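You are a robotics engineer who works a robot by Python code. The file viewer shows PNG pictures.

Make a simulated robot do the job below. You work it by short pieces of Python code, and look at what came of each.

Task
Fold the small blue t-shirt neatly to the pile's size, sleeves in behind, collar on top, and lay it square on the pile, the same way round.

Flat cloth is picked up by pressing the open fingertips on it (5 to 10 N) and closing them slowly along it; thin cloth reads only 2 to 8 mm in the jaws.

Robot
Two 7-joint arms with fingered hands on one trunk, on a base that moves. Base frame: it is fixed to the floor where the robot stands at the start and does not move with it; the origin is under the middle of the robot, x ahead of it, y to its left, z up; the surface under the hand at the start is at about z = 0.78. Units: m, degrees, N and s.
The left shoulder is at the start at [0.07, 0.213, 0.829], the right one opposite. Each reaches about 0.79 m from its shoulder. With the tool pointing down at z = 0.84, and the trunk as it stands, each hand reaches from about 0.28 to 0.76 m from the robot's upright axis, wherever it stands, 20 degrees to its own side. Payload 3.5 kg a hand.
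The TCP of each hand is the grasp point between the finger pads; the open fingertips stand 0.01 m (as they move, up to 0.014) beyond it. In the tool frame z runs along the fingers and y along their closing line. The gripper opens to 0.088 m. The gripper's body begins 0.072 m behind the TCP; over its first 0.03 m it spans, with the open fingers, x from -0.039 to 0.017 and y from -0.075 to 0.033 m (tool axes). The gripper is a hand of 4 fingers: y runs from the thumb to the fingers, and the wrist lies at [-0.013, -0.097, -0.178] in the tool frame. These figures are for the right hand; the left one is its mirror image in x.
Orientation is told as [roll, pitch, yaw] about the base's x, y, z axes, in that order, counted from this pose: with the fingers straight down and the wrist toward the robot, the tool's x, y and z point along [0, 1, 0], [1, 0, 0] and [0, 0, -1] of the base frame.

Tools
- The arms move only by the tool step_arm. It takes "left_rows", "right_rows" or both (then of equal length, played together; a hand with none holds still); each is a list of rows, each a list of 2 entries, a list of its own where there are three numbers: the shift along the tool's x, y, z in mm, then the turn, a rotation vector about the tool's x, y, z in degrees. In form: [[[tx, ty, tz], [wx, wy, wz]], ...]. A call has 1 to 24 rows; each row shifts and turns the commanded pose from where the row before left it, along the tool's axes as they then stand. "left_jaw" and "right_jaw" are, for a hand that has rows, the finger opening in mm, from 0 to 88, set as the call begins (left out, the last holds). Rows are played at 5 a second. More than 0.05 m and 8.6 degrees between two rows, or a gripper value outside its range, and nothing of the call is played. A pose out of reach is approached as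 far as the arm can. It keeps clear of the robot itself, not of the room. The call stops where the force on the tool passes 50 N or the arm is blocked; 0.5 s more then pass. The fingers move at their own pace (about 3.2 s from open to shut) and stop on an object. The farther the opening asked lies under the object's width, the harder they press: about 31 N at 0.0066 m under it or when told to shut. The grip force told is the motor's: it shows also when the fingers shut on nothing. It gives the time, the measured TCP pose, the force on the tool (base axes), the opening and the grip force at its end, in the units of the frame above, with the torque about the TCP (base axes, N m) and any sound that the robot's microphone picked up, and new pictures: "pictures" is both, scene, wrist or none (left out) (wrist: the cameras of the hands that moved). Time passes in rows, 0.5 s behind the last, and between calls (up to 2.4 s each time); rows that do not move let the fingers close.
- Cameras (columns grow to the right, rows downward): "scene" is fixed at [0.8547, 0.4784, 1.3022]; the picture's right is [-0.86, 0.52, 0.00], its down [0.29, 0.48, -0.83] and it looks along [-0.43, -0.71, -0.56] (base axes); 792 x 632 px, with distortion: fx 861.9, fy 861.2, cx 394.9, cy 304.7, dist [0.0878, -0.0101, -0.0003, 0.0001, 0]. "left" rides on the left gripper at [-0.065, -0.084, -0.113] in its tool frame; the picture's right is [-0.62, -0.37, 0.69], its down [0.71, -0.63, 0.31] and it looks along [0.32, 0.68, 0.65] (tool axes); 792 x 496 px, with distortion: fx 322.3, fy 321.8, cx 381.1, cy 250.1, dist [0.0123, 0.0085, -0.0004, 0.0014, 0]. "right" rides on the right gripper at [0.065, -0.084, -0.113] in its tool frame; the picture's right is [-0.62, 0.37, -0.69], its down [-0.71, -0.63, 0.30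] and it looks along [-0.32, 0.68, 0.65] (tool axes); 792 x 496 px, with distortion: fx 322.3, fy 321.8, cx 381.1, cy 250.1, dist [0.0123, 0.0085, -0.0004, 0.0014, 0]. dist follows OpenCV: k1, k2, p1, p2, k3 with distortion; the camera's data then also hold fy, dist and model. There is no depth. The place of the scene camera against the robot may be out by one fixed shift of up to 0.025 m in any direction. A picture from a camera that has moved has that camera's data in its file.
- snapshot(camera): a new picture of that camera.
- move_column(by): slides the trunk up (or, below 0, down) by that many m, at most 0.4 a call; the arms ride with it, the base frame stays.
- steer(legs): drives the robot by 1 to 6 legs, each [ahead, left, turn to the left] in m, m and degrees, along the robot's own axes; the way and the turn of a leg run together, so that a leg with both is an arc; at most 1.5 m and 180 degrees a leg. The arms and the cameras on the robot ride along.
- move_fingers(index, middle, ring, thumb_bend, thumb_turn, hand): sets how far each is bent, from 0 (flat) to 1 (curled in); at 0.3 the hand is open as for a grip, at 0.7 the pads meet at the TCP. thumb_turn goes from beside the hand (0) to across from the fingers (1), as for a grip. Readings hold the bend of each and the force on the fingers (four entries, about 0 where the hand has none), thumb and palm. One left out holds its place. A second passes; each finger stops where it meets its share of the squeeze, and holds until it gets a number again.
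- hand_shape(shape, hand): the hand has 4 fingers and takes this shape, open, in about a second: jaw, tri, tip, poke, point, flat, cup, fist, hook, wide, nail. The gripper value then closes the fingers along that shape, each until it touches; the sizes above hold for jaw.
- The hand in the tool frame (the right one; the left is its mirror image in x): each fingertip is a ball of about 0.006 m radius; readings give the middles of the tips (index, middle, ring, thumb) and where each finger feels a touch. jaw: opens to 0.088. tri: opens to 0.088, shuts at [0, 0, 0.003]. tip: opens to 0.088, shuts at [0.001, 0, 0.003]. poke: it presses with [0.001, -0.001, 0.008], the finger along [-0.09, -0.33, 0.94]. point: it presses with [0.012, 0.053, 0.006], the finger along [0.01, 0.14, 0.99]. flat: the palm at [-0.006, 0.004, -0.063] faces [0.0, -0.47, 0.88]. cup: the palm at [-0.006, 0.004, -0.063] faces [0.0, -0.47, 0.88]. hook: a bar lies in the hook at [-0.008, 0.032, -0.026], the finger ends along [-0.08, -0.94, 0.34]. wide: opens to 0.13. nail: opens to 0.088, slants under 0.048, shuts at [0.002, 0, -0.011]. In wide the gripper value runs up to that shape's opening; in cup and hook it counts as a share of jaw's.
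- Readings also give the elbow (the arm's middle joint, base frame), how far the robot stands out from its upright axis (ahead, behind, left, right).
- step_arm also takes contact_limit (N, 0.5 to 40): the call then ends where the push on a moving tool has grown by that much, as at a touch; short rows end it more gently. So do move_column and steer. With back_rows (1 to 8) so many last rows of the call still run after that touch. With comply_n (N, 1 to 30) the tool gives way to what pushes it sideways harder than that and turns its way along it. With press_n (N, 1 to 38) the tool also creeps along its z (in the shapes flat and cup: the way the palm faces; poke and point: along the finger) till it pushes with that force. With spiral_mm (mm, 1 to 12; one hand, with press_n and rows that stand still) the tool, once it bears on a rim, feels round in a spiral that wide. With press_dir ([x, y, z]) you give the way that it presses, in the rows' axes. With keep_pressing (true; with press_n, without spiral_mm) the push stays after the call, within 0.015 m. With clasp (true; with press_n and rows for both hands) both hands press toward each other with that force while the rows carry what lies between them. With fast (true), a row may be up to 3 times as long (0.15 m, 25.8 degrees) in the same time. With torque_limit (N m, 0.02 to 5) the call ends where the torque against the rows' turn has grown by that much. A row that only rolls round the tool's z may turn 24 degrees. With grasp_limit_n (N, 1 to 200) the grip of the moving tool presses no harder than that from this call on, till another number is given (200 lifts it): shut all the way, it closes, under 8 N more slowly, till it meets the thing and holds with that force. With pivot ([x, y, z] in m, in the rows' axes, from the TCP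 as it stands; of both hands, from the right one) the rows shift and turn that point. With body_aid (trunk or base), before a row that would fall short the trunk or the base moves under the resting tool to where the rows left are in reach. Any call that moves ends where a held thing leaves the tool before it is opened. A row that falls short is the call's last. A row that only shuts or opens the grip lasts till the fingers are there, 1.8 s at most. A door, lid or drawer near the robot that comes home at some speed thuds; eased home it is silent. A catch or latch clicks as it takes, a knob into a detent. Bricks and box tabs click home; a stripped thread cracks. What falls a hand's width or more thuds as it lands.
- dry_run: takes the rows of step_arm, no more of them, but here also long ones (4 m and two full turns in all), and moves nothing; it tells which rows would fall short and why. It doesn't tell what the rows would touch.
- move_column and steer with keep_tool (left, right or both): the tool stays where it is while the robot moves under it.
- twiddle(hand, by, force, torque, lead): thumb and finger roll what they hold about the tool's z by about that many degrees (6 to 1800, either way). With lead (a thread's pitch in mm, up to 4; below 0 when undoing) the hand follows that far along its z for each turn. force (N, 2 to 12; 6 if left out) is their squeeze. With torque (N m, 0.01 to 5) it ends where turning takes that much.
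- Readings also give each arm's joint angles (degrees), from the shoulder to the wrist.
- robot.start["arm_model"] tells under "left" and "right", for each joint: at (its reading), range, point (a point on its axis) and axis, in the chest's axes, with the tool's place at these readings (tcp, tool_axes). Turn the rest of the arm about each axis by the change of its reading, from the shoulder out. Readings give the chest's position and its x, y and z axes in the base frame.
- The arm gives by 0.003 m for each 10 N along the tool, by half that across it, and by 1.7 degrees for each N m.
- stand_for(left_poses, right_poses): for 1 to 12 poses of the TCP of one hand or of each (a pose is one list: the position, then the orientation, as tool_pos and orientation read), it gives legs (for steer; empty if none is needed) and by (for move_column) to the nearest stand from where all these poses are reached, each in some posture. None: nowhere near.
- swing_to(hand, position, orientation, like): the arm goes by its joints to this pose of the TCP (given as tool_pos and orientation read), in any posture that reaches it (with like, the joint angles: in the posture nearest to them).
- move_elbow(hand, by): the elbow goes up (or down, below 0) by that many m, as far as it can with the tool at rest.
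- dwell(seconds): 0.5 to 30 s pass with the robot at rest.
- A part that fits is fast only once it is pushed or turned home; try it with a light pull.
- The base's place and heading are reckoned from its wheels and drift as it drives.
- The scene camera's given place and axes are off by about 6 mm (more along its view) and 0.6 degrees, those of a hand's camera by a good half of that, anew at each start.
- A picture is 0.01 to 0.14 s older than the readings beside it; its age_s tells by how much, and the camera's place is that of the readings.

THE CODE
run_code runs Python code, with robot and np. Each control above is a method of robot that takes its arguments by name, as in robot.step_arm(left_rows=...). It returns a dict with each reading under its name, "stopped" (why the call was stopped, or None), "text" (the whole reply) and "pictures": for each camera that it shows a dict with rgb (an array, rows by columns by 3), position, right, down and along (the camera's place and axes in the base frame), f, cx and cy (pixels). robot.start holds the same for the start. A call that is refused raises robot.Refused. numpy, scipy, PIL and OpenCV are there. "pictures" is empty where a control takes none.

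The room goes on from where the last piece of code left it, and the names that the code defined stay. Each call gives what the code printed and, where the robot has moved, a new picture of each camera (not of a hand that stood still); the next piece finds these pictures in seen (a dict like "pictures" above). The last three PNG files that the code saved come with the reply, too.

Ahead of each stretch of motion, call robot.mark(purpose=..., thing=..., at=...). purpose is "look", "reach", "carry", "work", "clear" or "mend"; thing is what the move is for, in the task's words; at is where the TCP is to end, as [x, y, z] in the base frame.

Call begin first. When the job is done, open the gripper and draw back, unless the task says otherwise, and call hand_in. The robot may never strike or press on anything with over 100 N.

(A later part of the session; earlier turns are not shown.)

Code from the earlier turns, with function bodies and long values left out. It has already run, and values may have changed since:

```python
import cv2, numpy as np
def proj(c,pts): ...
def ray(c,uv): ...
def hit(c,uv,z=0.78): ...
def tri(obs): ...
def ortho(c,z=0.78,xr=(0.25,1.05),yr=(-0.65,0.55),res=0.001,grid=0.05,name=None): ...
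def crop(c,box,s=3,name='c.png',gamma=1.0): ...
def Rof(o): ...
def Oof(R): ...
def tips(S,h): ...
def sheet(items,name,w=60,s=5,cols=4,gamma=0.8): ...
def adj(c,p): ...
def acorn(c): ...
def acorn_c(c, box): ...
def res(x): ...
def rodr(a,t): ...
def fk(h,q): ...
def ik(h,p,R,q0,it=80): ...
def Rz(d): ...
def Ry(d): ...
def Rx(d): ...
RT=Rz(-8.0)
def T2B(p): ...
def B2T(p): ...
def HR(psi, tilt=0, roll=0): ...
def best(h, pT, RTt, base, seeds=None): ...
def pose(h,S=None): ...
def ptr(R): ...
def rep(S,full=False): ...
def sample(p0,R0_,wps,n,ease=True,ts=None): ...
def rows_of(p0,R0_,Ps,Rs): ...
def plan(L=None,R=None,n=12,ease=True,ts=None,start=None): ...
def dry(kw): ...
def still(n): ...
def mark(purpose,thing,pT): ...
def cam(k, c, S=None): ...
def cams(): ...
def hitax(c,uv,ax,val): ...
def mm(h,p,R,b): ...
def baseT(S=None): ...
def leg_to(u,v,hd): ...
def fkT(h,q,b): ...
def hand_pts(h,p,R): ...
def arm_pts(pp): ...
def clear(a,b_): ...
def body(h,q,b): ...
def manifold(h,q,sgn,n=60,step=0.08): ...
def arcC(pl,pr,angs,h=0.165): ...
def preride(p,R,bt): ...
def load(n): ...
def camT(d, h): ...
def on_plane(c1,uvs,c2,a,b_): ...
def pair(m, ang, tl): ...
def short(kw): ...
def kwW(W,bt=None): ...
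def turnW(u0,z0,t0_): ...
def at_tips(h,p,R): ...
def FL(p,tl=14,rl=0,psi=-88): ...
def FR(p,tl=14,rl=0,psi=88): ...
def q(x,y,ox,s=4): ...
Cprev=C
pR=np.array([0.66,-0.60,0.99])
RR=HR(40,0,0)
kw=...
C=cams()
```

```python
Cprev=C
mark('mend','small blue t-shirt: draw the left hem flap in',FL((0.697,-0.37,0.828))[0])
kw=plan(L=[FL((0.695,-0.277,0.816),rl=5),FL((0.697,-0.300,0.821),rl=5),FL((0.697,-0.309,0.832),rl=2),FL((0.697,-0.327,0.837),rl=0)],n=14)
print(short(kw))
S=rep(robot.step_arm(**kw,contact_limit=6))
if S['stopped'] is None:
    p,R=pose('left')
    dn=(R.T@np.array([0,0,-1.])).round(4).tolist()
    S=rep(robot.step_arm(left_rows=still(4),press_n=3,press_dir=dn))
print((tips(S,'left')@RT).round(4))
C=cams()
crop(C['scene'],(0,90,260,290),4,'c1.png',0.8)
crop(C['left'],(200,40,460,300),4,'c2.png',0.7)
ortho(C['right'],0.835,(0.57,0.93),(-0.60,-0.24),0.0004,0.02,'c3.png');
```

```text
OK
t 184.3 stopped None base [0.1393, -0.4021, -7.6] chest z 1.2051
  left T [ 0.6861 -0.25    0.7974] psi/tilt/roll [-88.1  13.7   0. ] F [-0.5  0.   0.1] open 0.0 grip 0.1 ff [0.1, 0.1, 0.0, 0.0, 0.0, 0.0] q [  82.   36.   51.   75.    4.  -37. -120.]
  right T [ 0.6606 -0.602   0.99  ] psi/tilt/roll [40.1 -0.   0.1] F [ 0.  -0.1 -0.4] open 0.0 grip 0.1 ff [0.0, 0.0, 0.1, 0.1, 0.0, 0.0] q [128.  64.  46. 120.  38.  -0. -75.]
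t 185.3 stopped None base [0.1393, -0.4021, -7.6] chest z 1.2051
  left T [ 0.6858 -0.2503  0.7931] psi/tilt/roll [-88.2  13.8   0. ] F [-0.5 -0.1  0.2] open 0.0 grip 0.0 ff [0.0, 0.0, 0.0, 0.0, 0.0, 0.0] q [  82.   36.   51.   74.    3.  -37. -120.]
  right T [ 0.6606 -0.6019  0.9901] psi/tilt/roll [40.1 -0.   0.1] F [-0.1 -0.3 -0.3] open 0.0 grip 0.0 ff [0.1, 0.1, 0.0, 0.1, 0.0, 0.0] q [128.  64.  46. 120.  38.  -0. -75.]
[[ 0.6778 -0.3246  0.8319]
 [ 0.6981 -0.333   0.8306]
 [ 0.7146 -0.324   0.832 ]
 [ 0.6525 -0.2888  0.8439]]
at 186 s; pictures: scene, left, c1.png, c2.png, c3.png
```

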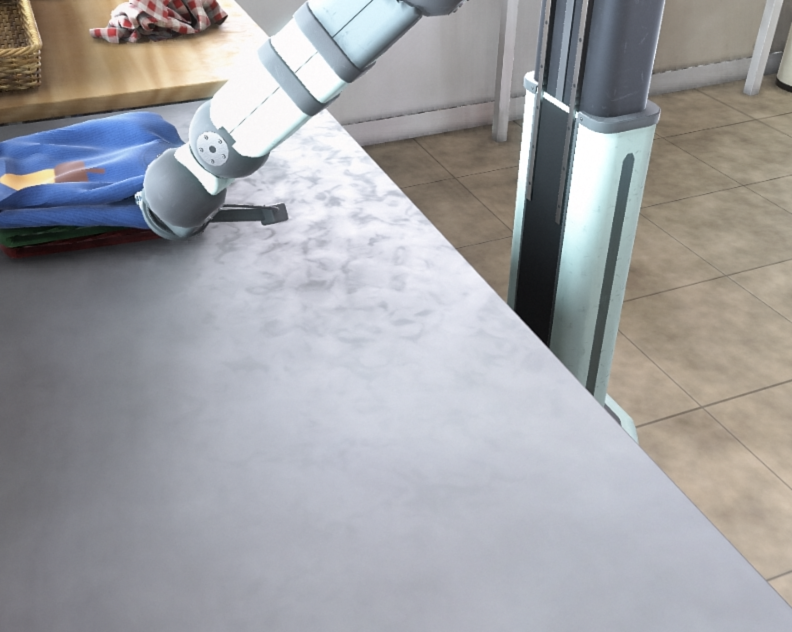

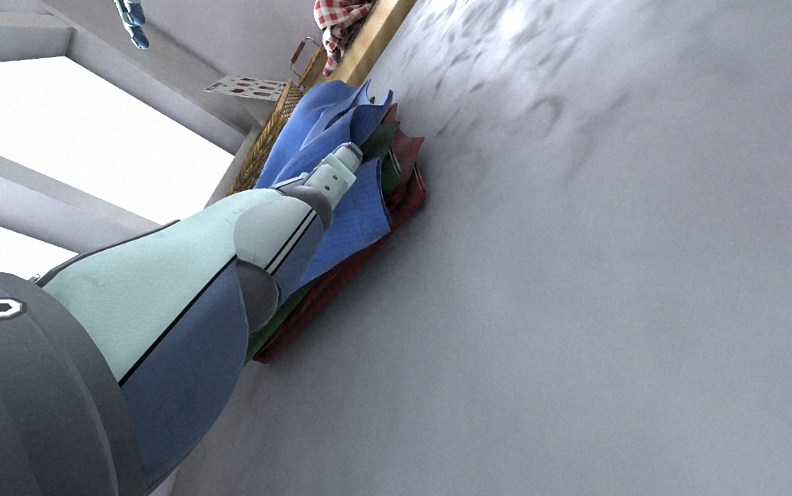

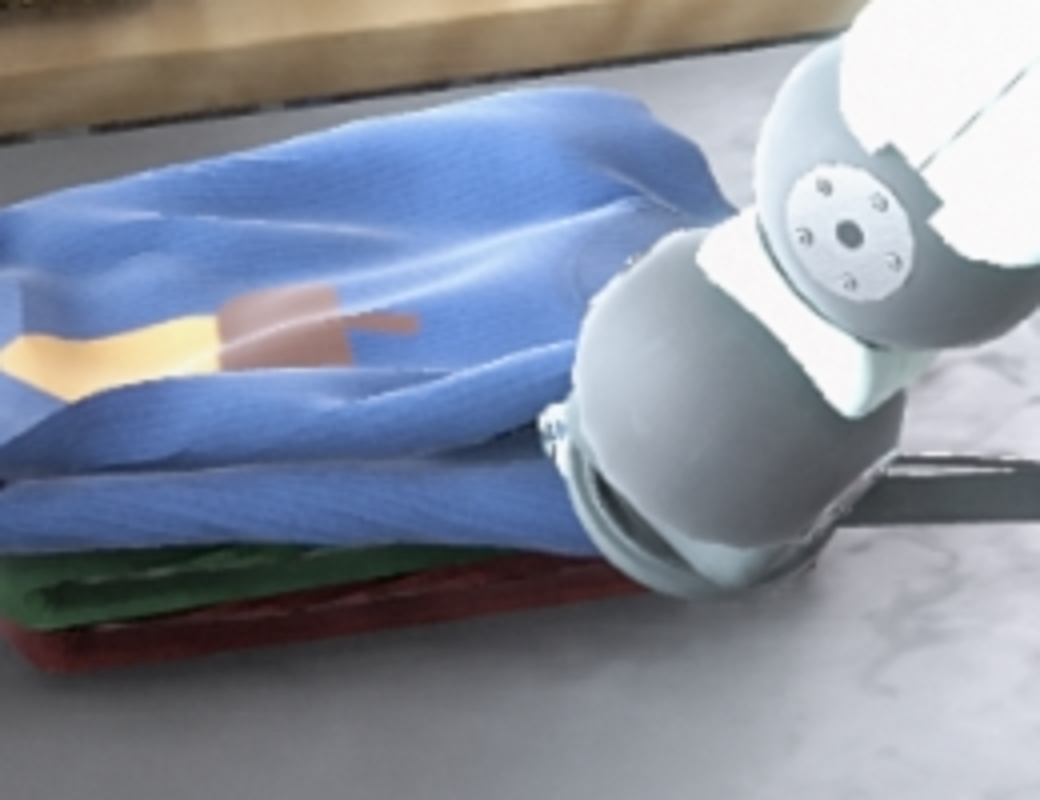

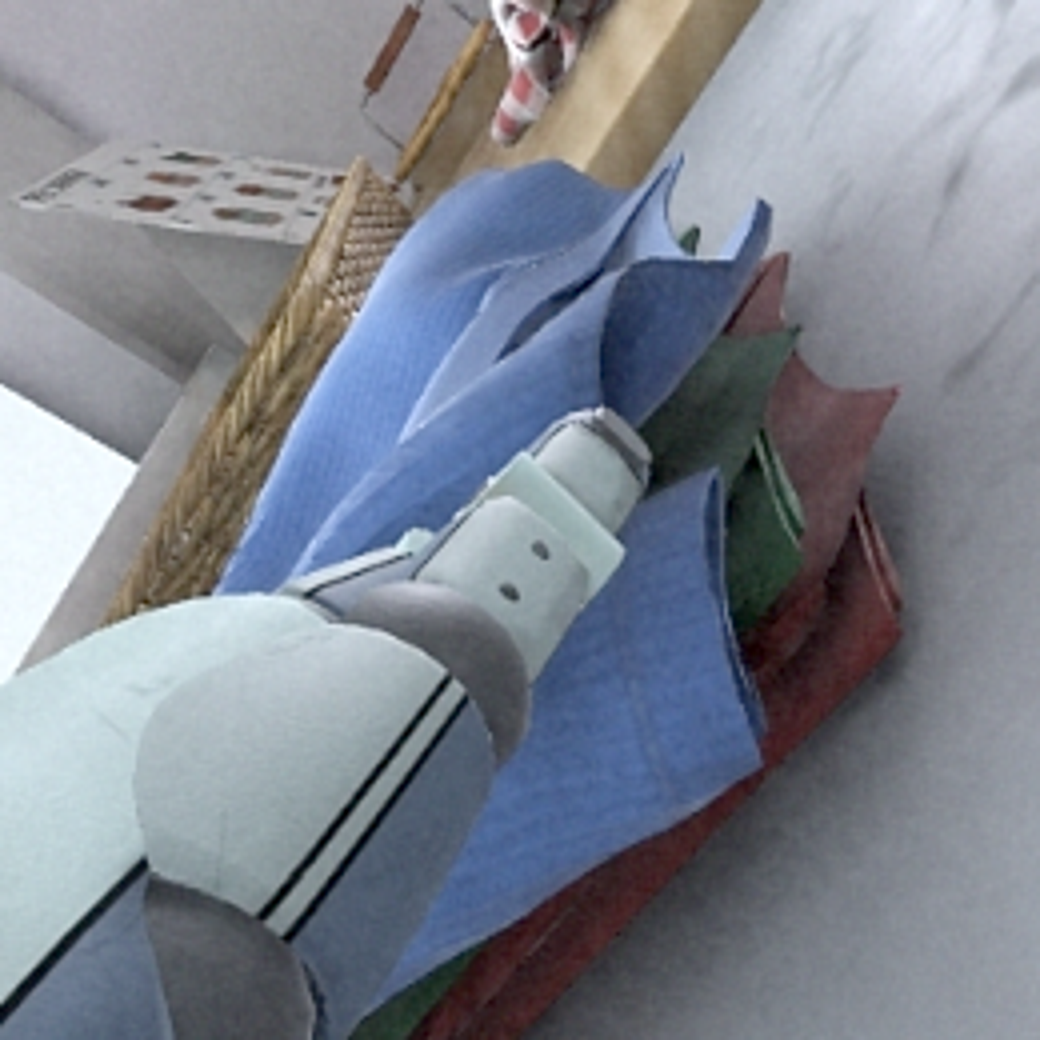

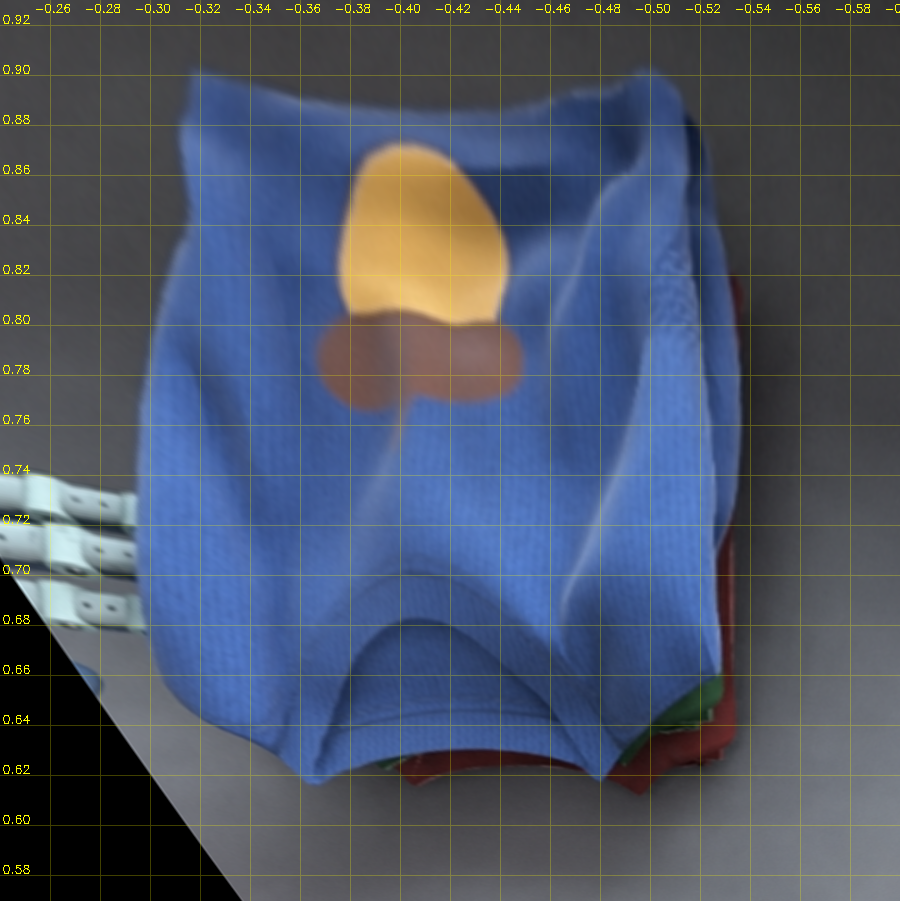

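```python
p,R=pose('left')
dn=(R.T@np.array([0,0,-1.])).round(4).tolist()
d=(R.T@np.array([0,-1.,0]))
steps=[1.5,3,4,4.5,4.5,4.5,4.5,4,3,1.5]
rows=still(5)+[[(d*s).round(3).tolist(),[0,0,0]] for s in steps]
S=rep(robot.step_arm(left_rows=rows,press_n=3,press_dir=dn),full=False)
print((tips(S,'left')@RT).round(4))
print(S['text'].split('\n')[-3:])
C=cams()
crop(C['scene'],(0,90,260,290),4,'c1.png',0.8)
crop(C['left'],(200,40,460,300),4,'c2.png',0.7)
ortho(C['right'],0.835,(0.57,0.93),(-0.60,-0.24),0.0004,0.02,'c3.png');
```

```text
t 189.5 stopped None base [0.1393, -0.4021, -7.6] chest z 1.2052
  left T [ 0.6864 -0.2859  0.7862] psi/tilt/roll [-88.1  14.2   0.1] F [-0.4  1.6  2.2] open 0.0805 grip 0.0 ff [0.1, 0.0, 0.0, 0.1, 0.0, 0.0] q [  80.   32.   52.   73.    2.  -34. -118.]
  right T [ 0.6604 -0.6017  0.9902] psi/tilt/roll [40.1 -0.   0.1] F [ 0.1 -0.1 -0.4] open 0.0 grip 0.1 ff [0.1, 0.0, 0.1, 0.0, 0.1, 0.1] q [128.  64.  46. 120.  38.  -0. -75.]
[[ 0.6783 -0.3579  0.8255]
 [ 0.6981 -0.3684  0.8255]
 [ 0.716  -0.3604  0.8269]
 [ 0.653  -0.3241  0.8372]]
['stands out: [0.56, 0.26, 0.43, 0.54]', 'chest position: [0.1415, -0.4031, 1.2052]', 'chest axes: [[0.9914, -0.1307, -0.0029], [0.1307, 0.9914, 0.0002], [0.0029, -0.0006, 1.0]]']
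at 190 s; pictures: scene, left, c1.png, c2.png, c3.png
```

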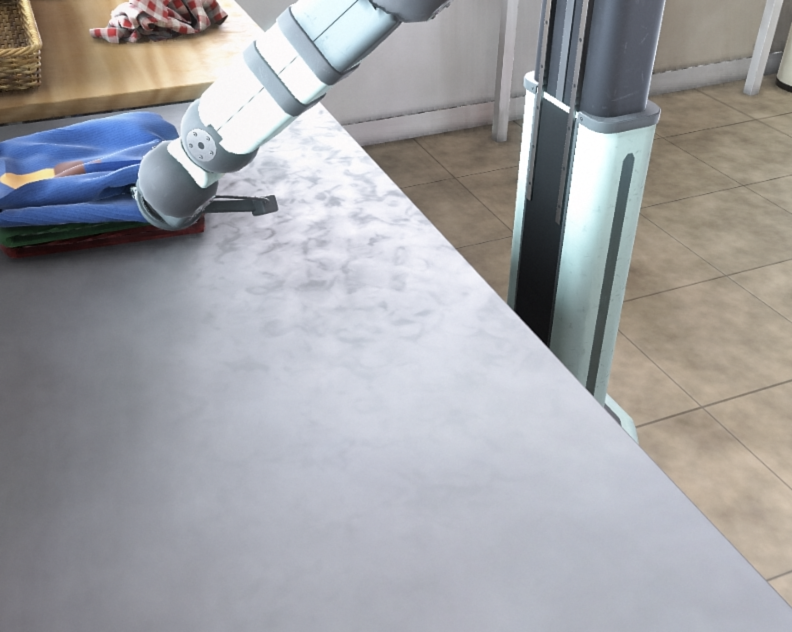

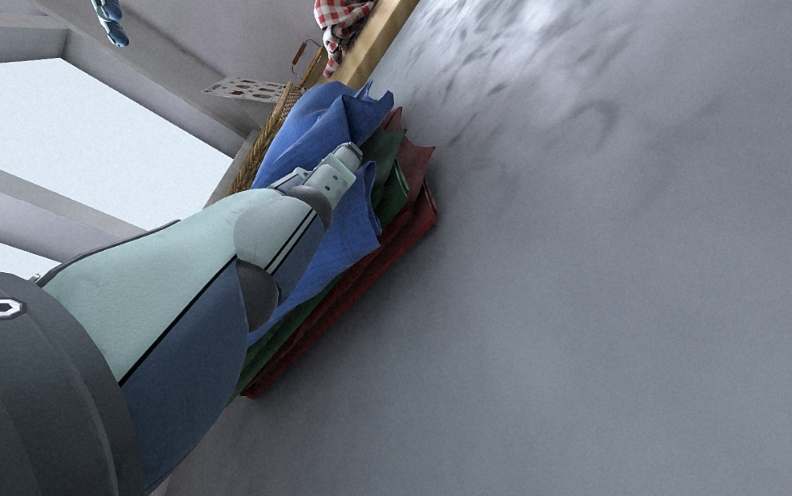

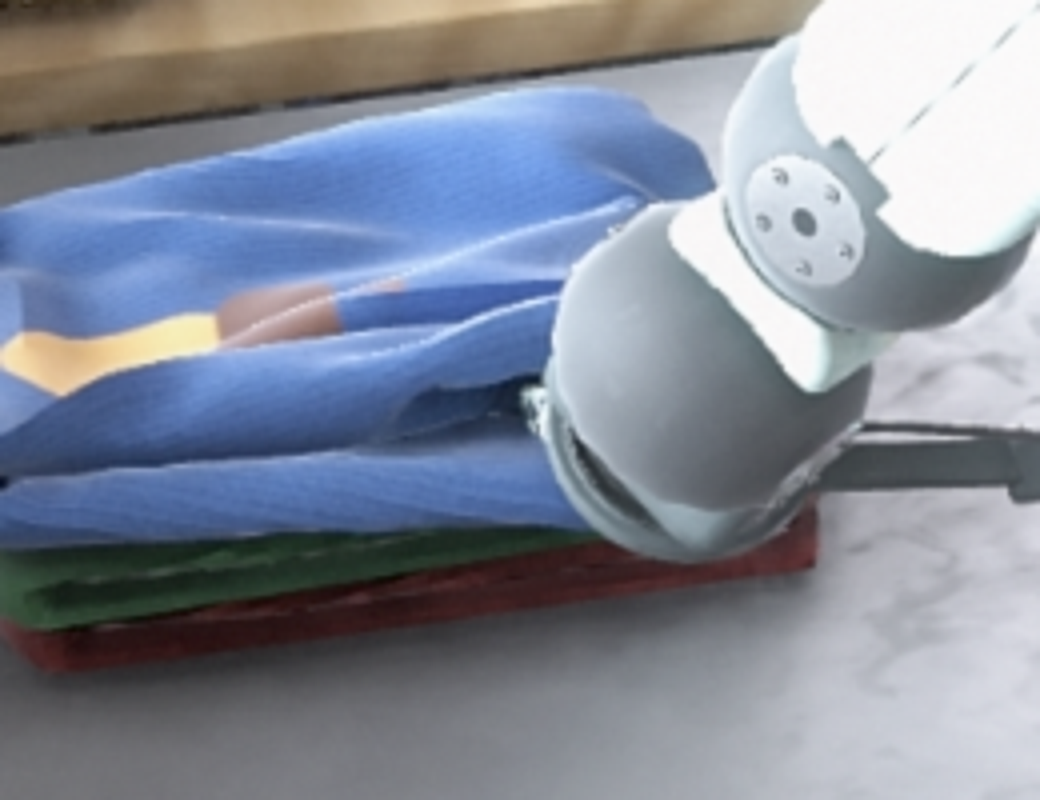

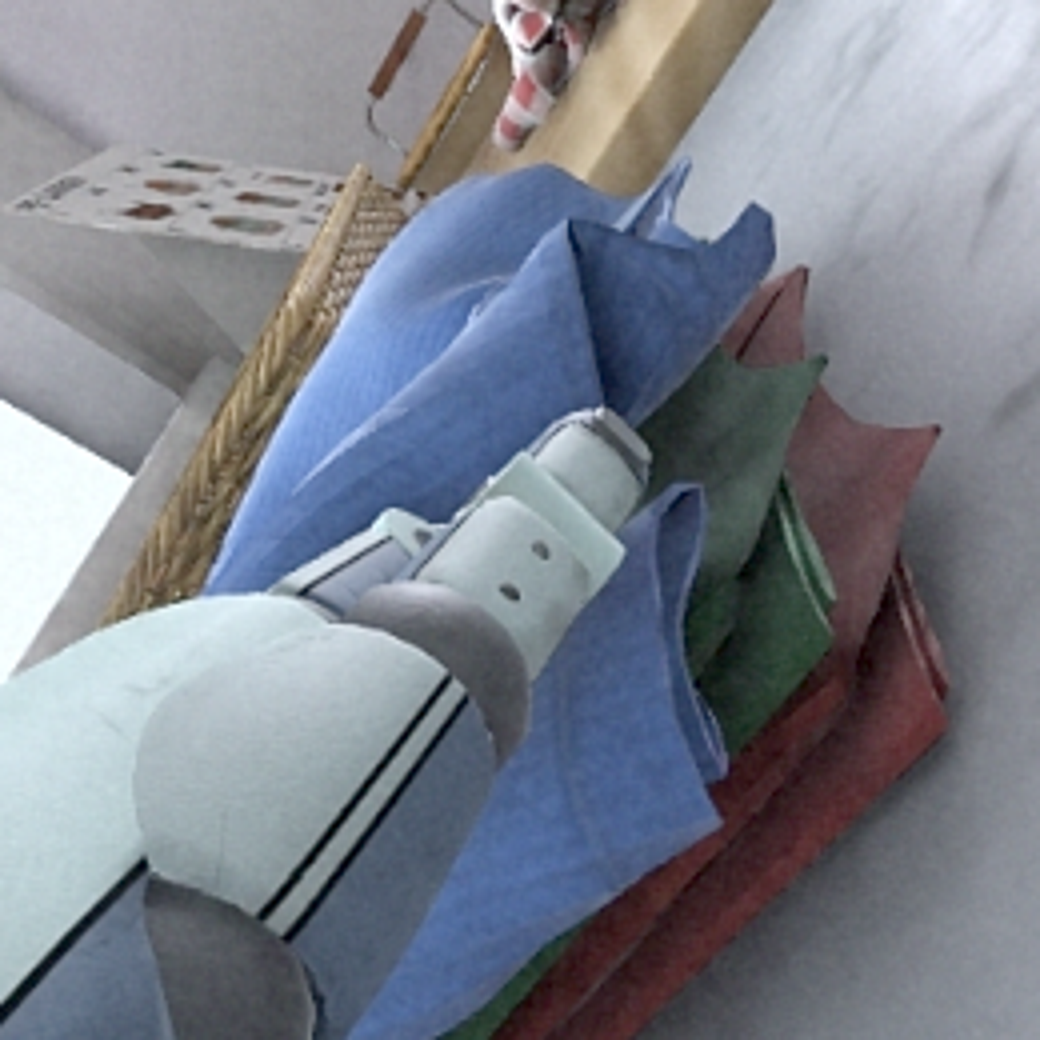

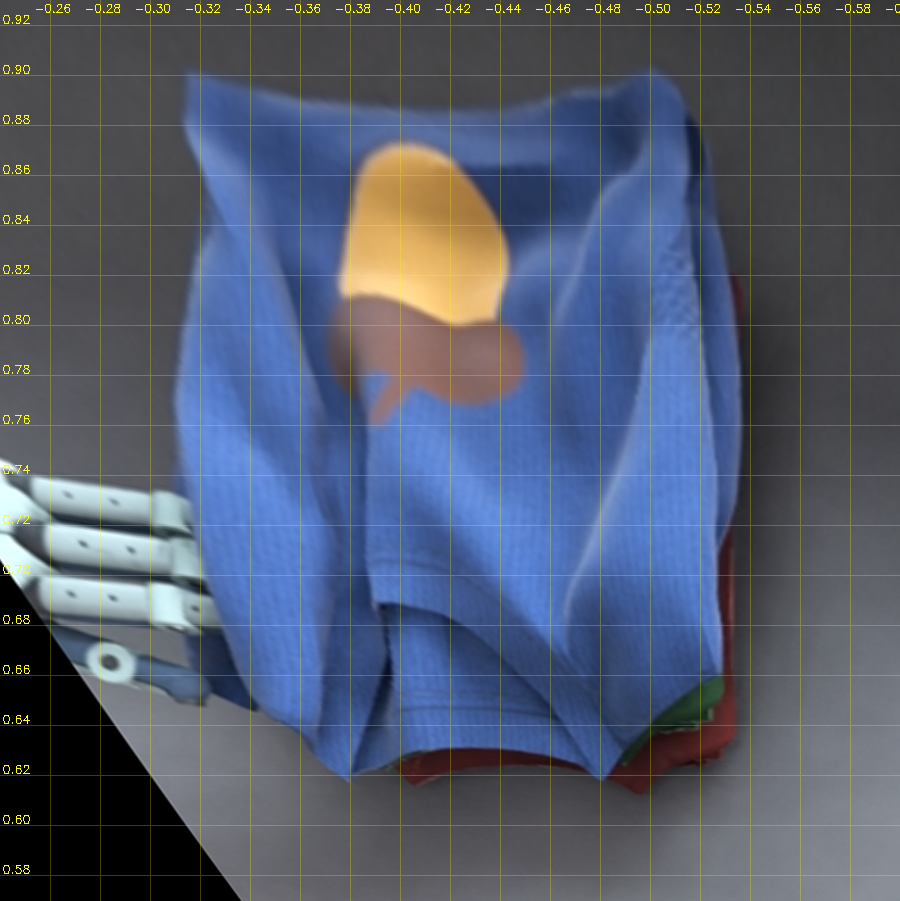

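```python
L_=C['left']
print('hem roll',[hitax(L_,(380.5,245.5),0,u).round(3) for u in (0.668,0.672,0.676,0.68)])
print('flap corner',[hitax(L_,(200+697/4,40+485/4),0,u).round(3) for u in (0.645,0.65,0.655)])
for px in [(580,530),(500,525),(400,530),(250,537),(100,543)]:
    print(px,[hit(C['scene'],[(px[0]/4,90+px[1]/4)],z)[0].round(3) for z in (0.808,0.815)])
print('left shoulder',tri([(L_,(200+571/4,40+221/4)),(C['right'],tuple(proj(C['right'],np.array([0.638,-0.366,0.835]))))]))
crop(C['right'],(100,0,420,280),3,'c3.png',0.7)
crop(C['left'],(220,70,450,420),3,'c2.png',0.6)
```

```text
hem roll [array([ 0.668, -0.297,  0.809]), array([ 0.672, -0.307,  0.803]), array([ 0.676, -0.317,  0.798]), array([ 0.68 , -0.326,  0.792])]
flap corner [array([ 0.645, -0.33 ,  0.824]), array([ 0.65 , -0.359,  0.814]), array([ 0.655, -0.388,  0.805])]
(580, 530) [array([ 0.713, -0.316,  0.808]), array([ 0.714, -0.302,  0.815])]
(500, 525) [array([ 0.733, -0.327,  0.808]), array([ 0.734, -0.313,  0.815])]
(400, 530) [array([ 0.759, -0.334,  0.808]), array([ 0.76 , -0.321,  0.815])]
(250, 537) [array([ 0.798, -0.345,  0.808]), array([ 0.798, -0.331,  0.815])]
(100, 543) [array([ 0.836, -0.356,  0.808]), array([ 0.836, -0.342,  0.815])]
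left shoulder (array([ 0.6343, -0.3764,  0.8465]), [0.00021732312933201732, 0.00021732312933206752])
at 190 s; pictures: c3.png, c2.png
```

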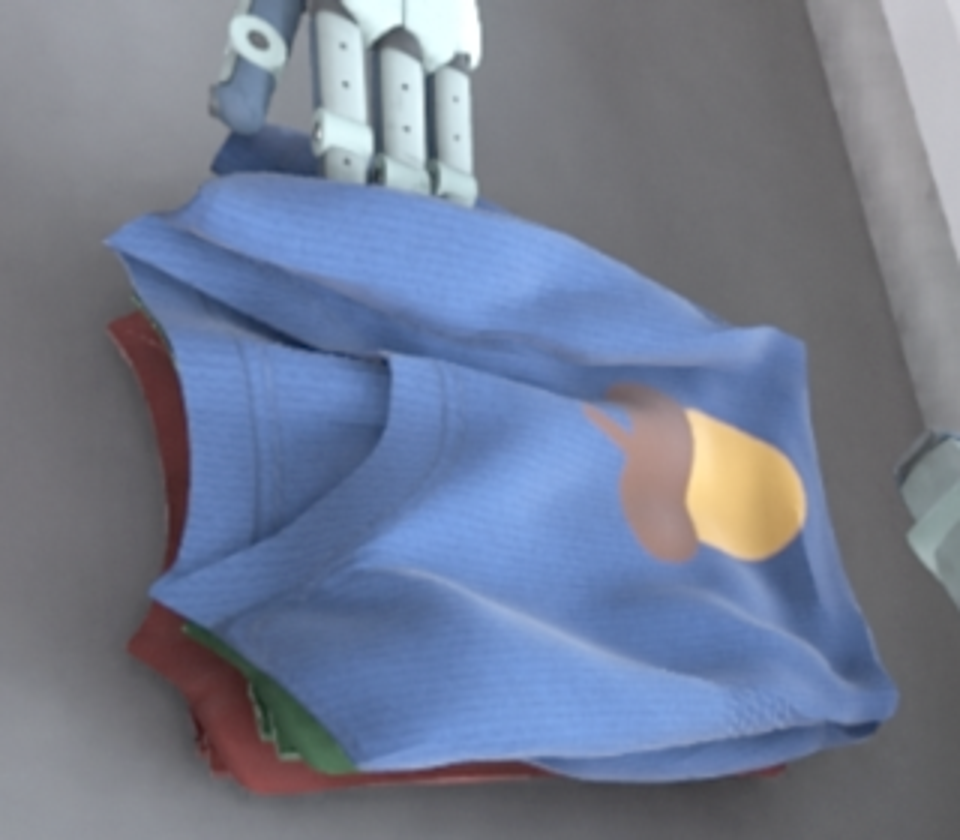

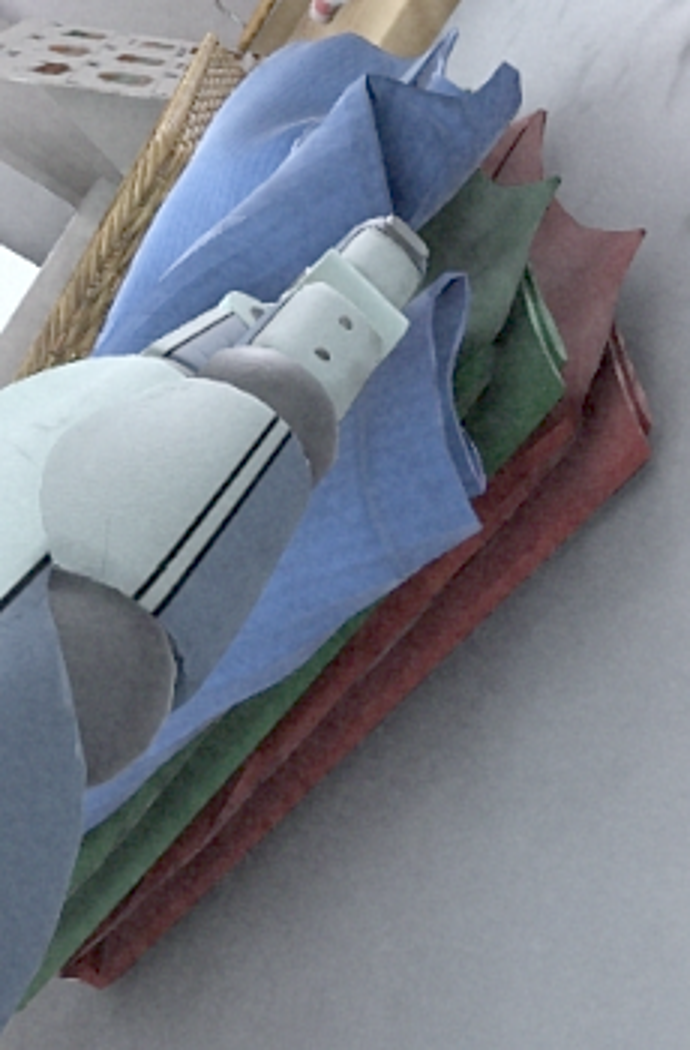

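```python
print('flap corner',tri([(C['left'],(374.25,161.25)),(C['right'],(170.7,56))]))
kw=plan(L=[FL((0.697,-0.359,0.835)),FL((0.688,-0.338,0.837)),FL((0.684,-0.326,0.830))],n=8)
print(short(kw))
S=rep(robot.step_arm(**kw))
p,R=pose('left')
dn=(R.T@np.array([0,0,-1.])).round(4).tolist()
d=(R.T@np.array([0,-1.,0]))
steps=[1.5,3,4,4.5,4.5,4.5,4.5,4,3,1.5]
rows=still(5)+[[(d*s).round(3).tolist(),[0,0,0]] for s in steps]
S=rep(robot.step_arm(left_rows=rows,press_n=3,press_dir=dn),full=False)
print((tips(S,'left')@RT).round(4))
C=cams()
crop(C['scene'],(0,90,260,290),4,'c1.png',0.8)
crop(C['left'],(220,70,450,420),3,'c2.png',0.6)
ortho(C['right'],0.835,(0.57,0.93),(-0.60,-0.24),0.0004,0.02,'c3.png');
```

```text
flap corner (array([ 0.6475, -0.3319,  0.8243]), [0.00235608895859833, 0.0023560889585984264])
OK
t 191.8 stopped None base [0.1393, -0.4021, -7.6] chest z 1.2052
  left T [ 0.6727 -0.2494  0.7906] psi/tilt/roll [-88.1  13.8  -0.2] F [-0.5 -0.6  0.1] open 0.0805 grip 0.1 ff [0.0, 0.0, 0.0, 0.1, 0.1, 0.1] q [  82.   37.   49.   77.    2.  -35. -120.]
  right T [ 0.6605 -0.6018  0.9901] psi/tilt/roll [40.1 -0.   0.1] F [ 0.  -0.1 -0.3] open 0.0 grip 0.1 ff [0.0, 0.0, 0.0, 0.0, 0.1, 0.0] q [128.  64.  46. 120.  38.  -0. -75.]
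t 195.2 stopped None base [0.1393, -0.4021, -7.6] chest z 1.2052
  left T [ 0.6732 -0.2845  0.7878] psi/tilt/roll [-88.   14.4  -0.1] F [-0.3  2.   3.1] open 0.0805 grip 0.1 ff [0.0, 0.0, 0.0, 0.1, 0.0, 0.1] q [  81.   34.   50.   77.    1.  -32. -118.]
  right T [ 0.6604 -0.6017  0.9902] psi/tilt/roll [40.1 -0.   0.1] F [-0.1 -0.3 -0.2] open 0.0 grip 0.1 ff [0.0, 0.0, 0.0, 0.0, 0.0, 0.0] q [128.  64.  46. 120.  38.  -0. -75.]
[[ 0.6654 -0.3564  0.8274]
 [ 0.685  -0.3661  0.8265]
 [ 0.7032 -0.3574  0.8273]
 [ 0.6401 -0.3226  0.8391]]
at 196 s; pictures: scene, left, c1.png, c2.png, c3.png
```

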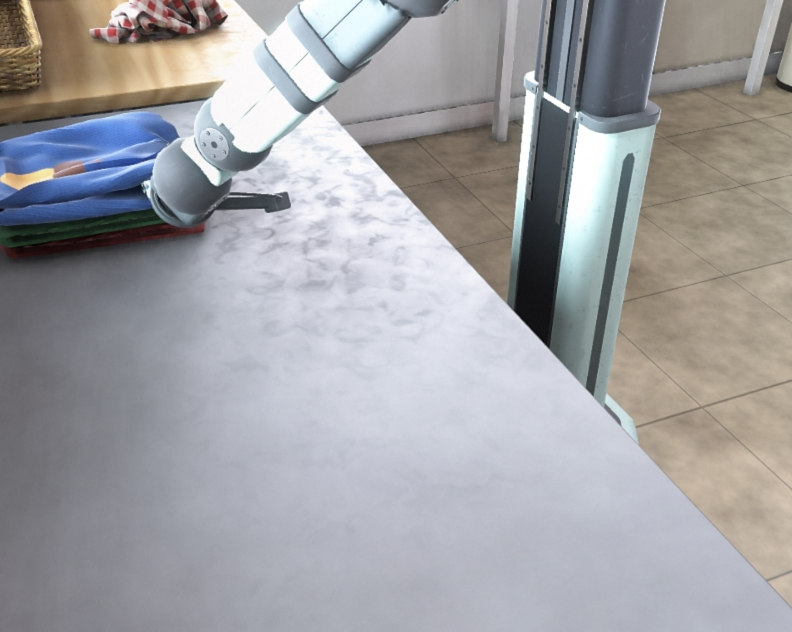

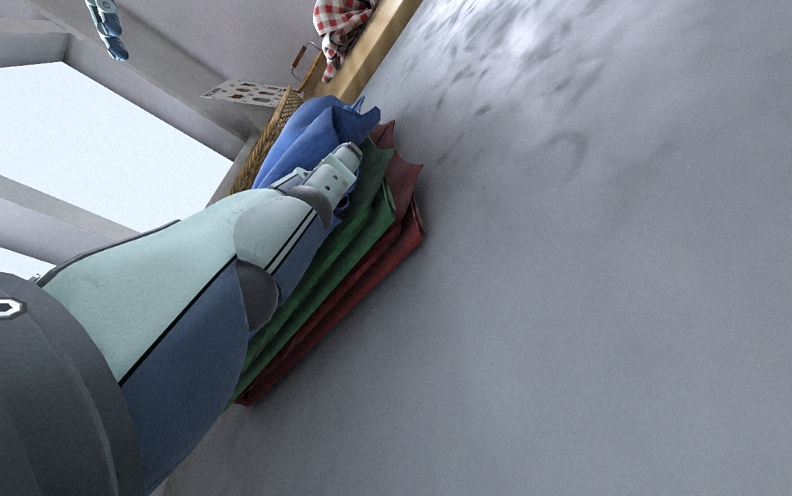

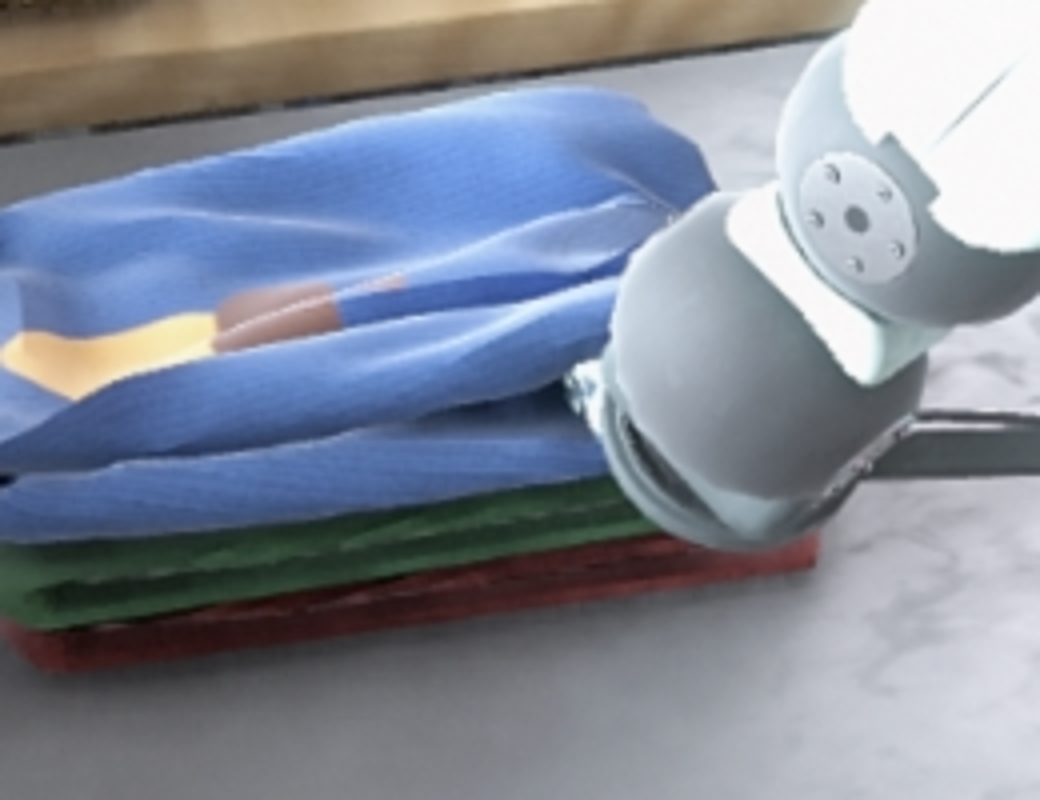

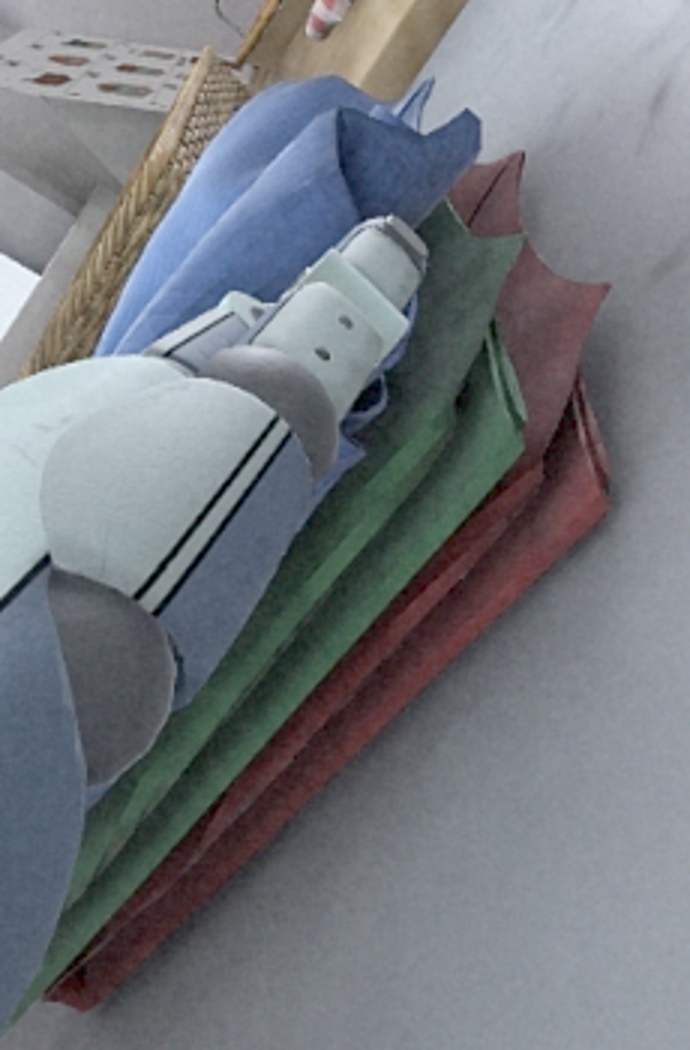

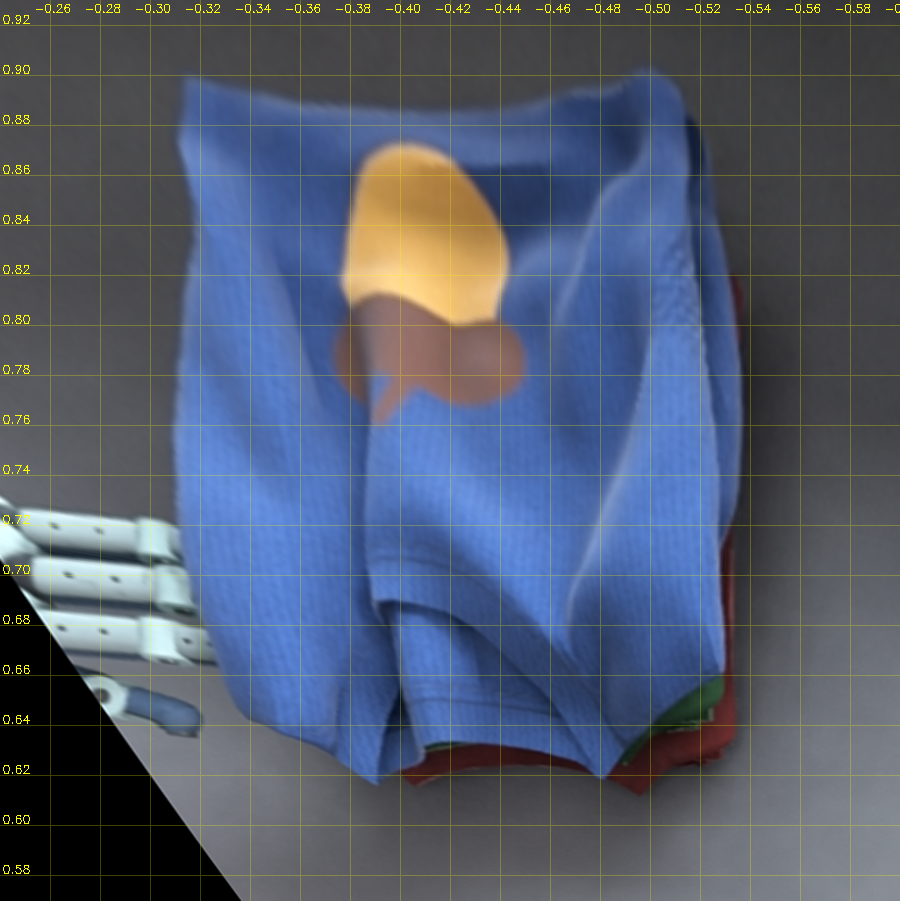

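```python
pL=np.array([0.66,-0.245,0.99]);RL=HR(-40,0,0)
mark('clear','small blue t-shirt',pL)
kw=plan(L=[FL((0.684,-0.357,0.836)),FL((0.682,-0.325,0.838)),FL((0.680,-0.285,0.840)),(np.array([0.668,-0.185,0.87]),HR(-75,10,0)),(pL,RL)],n=20,ts=None)
print(np.linalg.norm(np.array(kw['left_rows'])[:,0],axis=1).round(1))
print(short(kw))
```

```text
[ 3.1  7.1 11.8 22.  28.8 15.8 18.1 23.  21.9 16.7 16.1 16.  16.1 16.4 17.  16.1 13.2  9.8  6.1  2.1]
OK
at 196 s; pictures: scene
```

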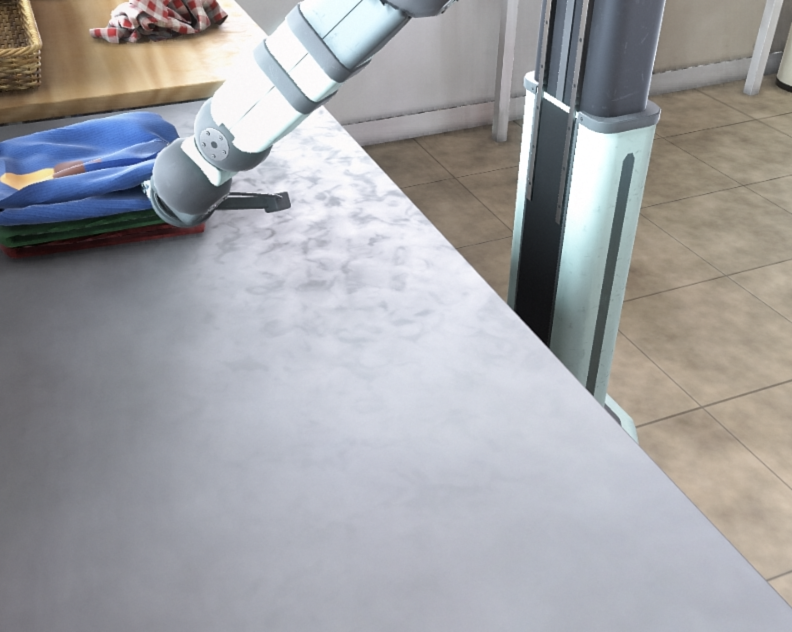

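```python
kw=plan(L=[FL((0.684,-0.357,0.835)),FL((0.682,-0.325,0.836)),FL((0.680,-0.280,0.836))],n=12)
print(np.linalg.norm(np.array(kw['left_rows'])[:,0],axis=1).round(1))
S=rep(robot.step_arm(**kw))
C=cams()
crop(C['scene'],(0,90,260,290),4,'c1.png',0.8)
crop(C['left'],(220,50,450,400),3,'c2.png',0.6)
ortho(C['right'],0.835,(0.57,0.93),(-0.60,-0.24),0.0004,0.02,'c3.png');
```

```text
[ 1.7  5.1  5.   9.1 11.1 10.5  9.7  9.7  9.7  8.1  4.9  1.6]
t 198.4 stopped None base [0.1393, -0.4021, -7.6] chest z 1.2051
  left T [ 0.669  -0.2038  0.7973] psi/tilt/roll [-88.1  13.2   0.2] F [-0.3 -0.2  0. ] open 0.0805 grip 0.0 ff [0.0, 0.0, 0.0, 0.0, 0.0, 0.0] q [  85.   42.   44.   78.    0.  -39. -121.]
  right T [ 0.6606 -0.6017  0.9901] psi/tilt/roll [40.1 -0.   0.1] F [ 0.  -0.2 -0.1] open 0.0 grip 0.1 ff [0.1, 0.0, 0.0, 0.0, 0.1, 0.1] q [128.  64.  46. 120.  38.  -0. -75.]
at 198 s; pictures: scene, left, c1.png, c2.png, c3.png
```

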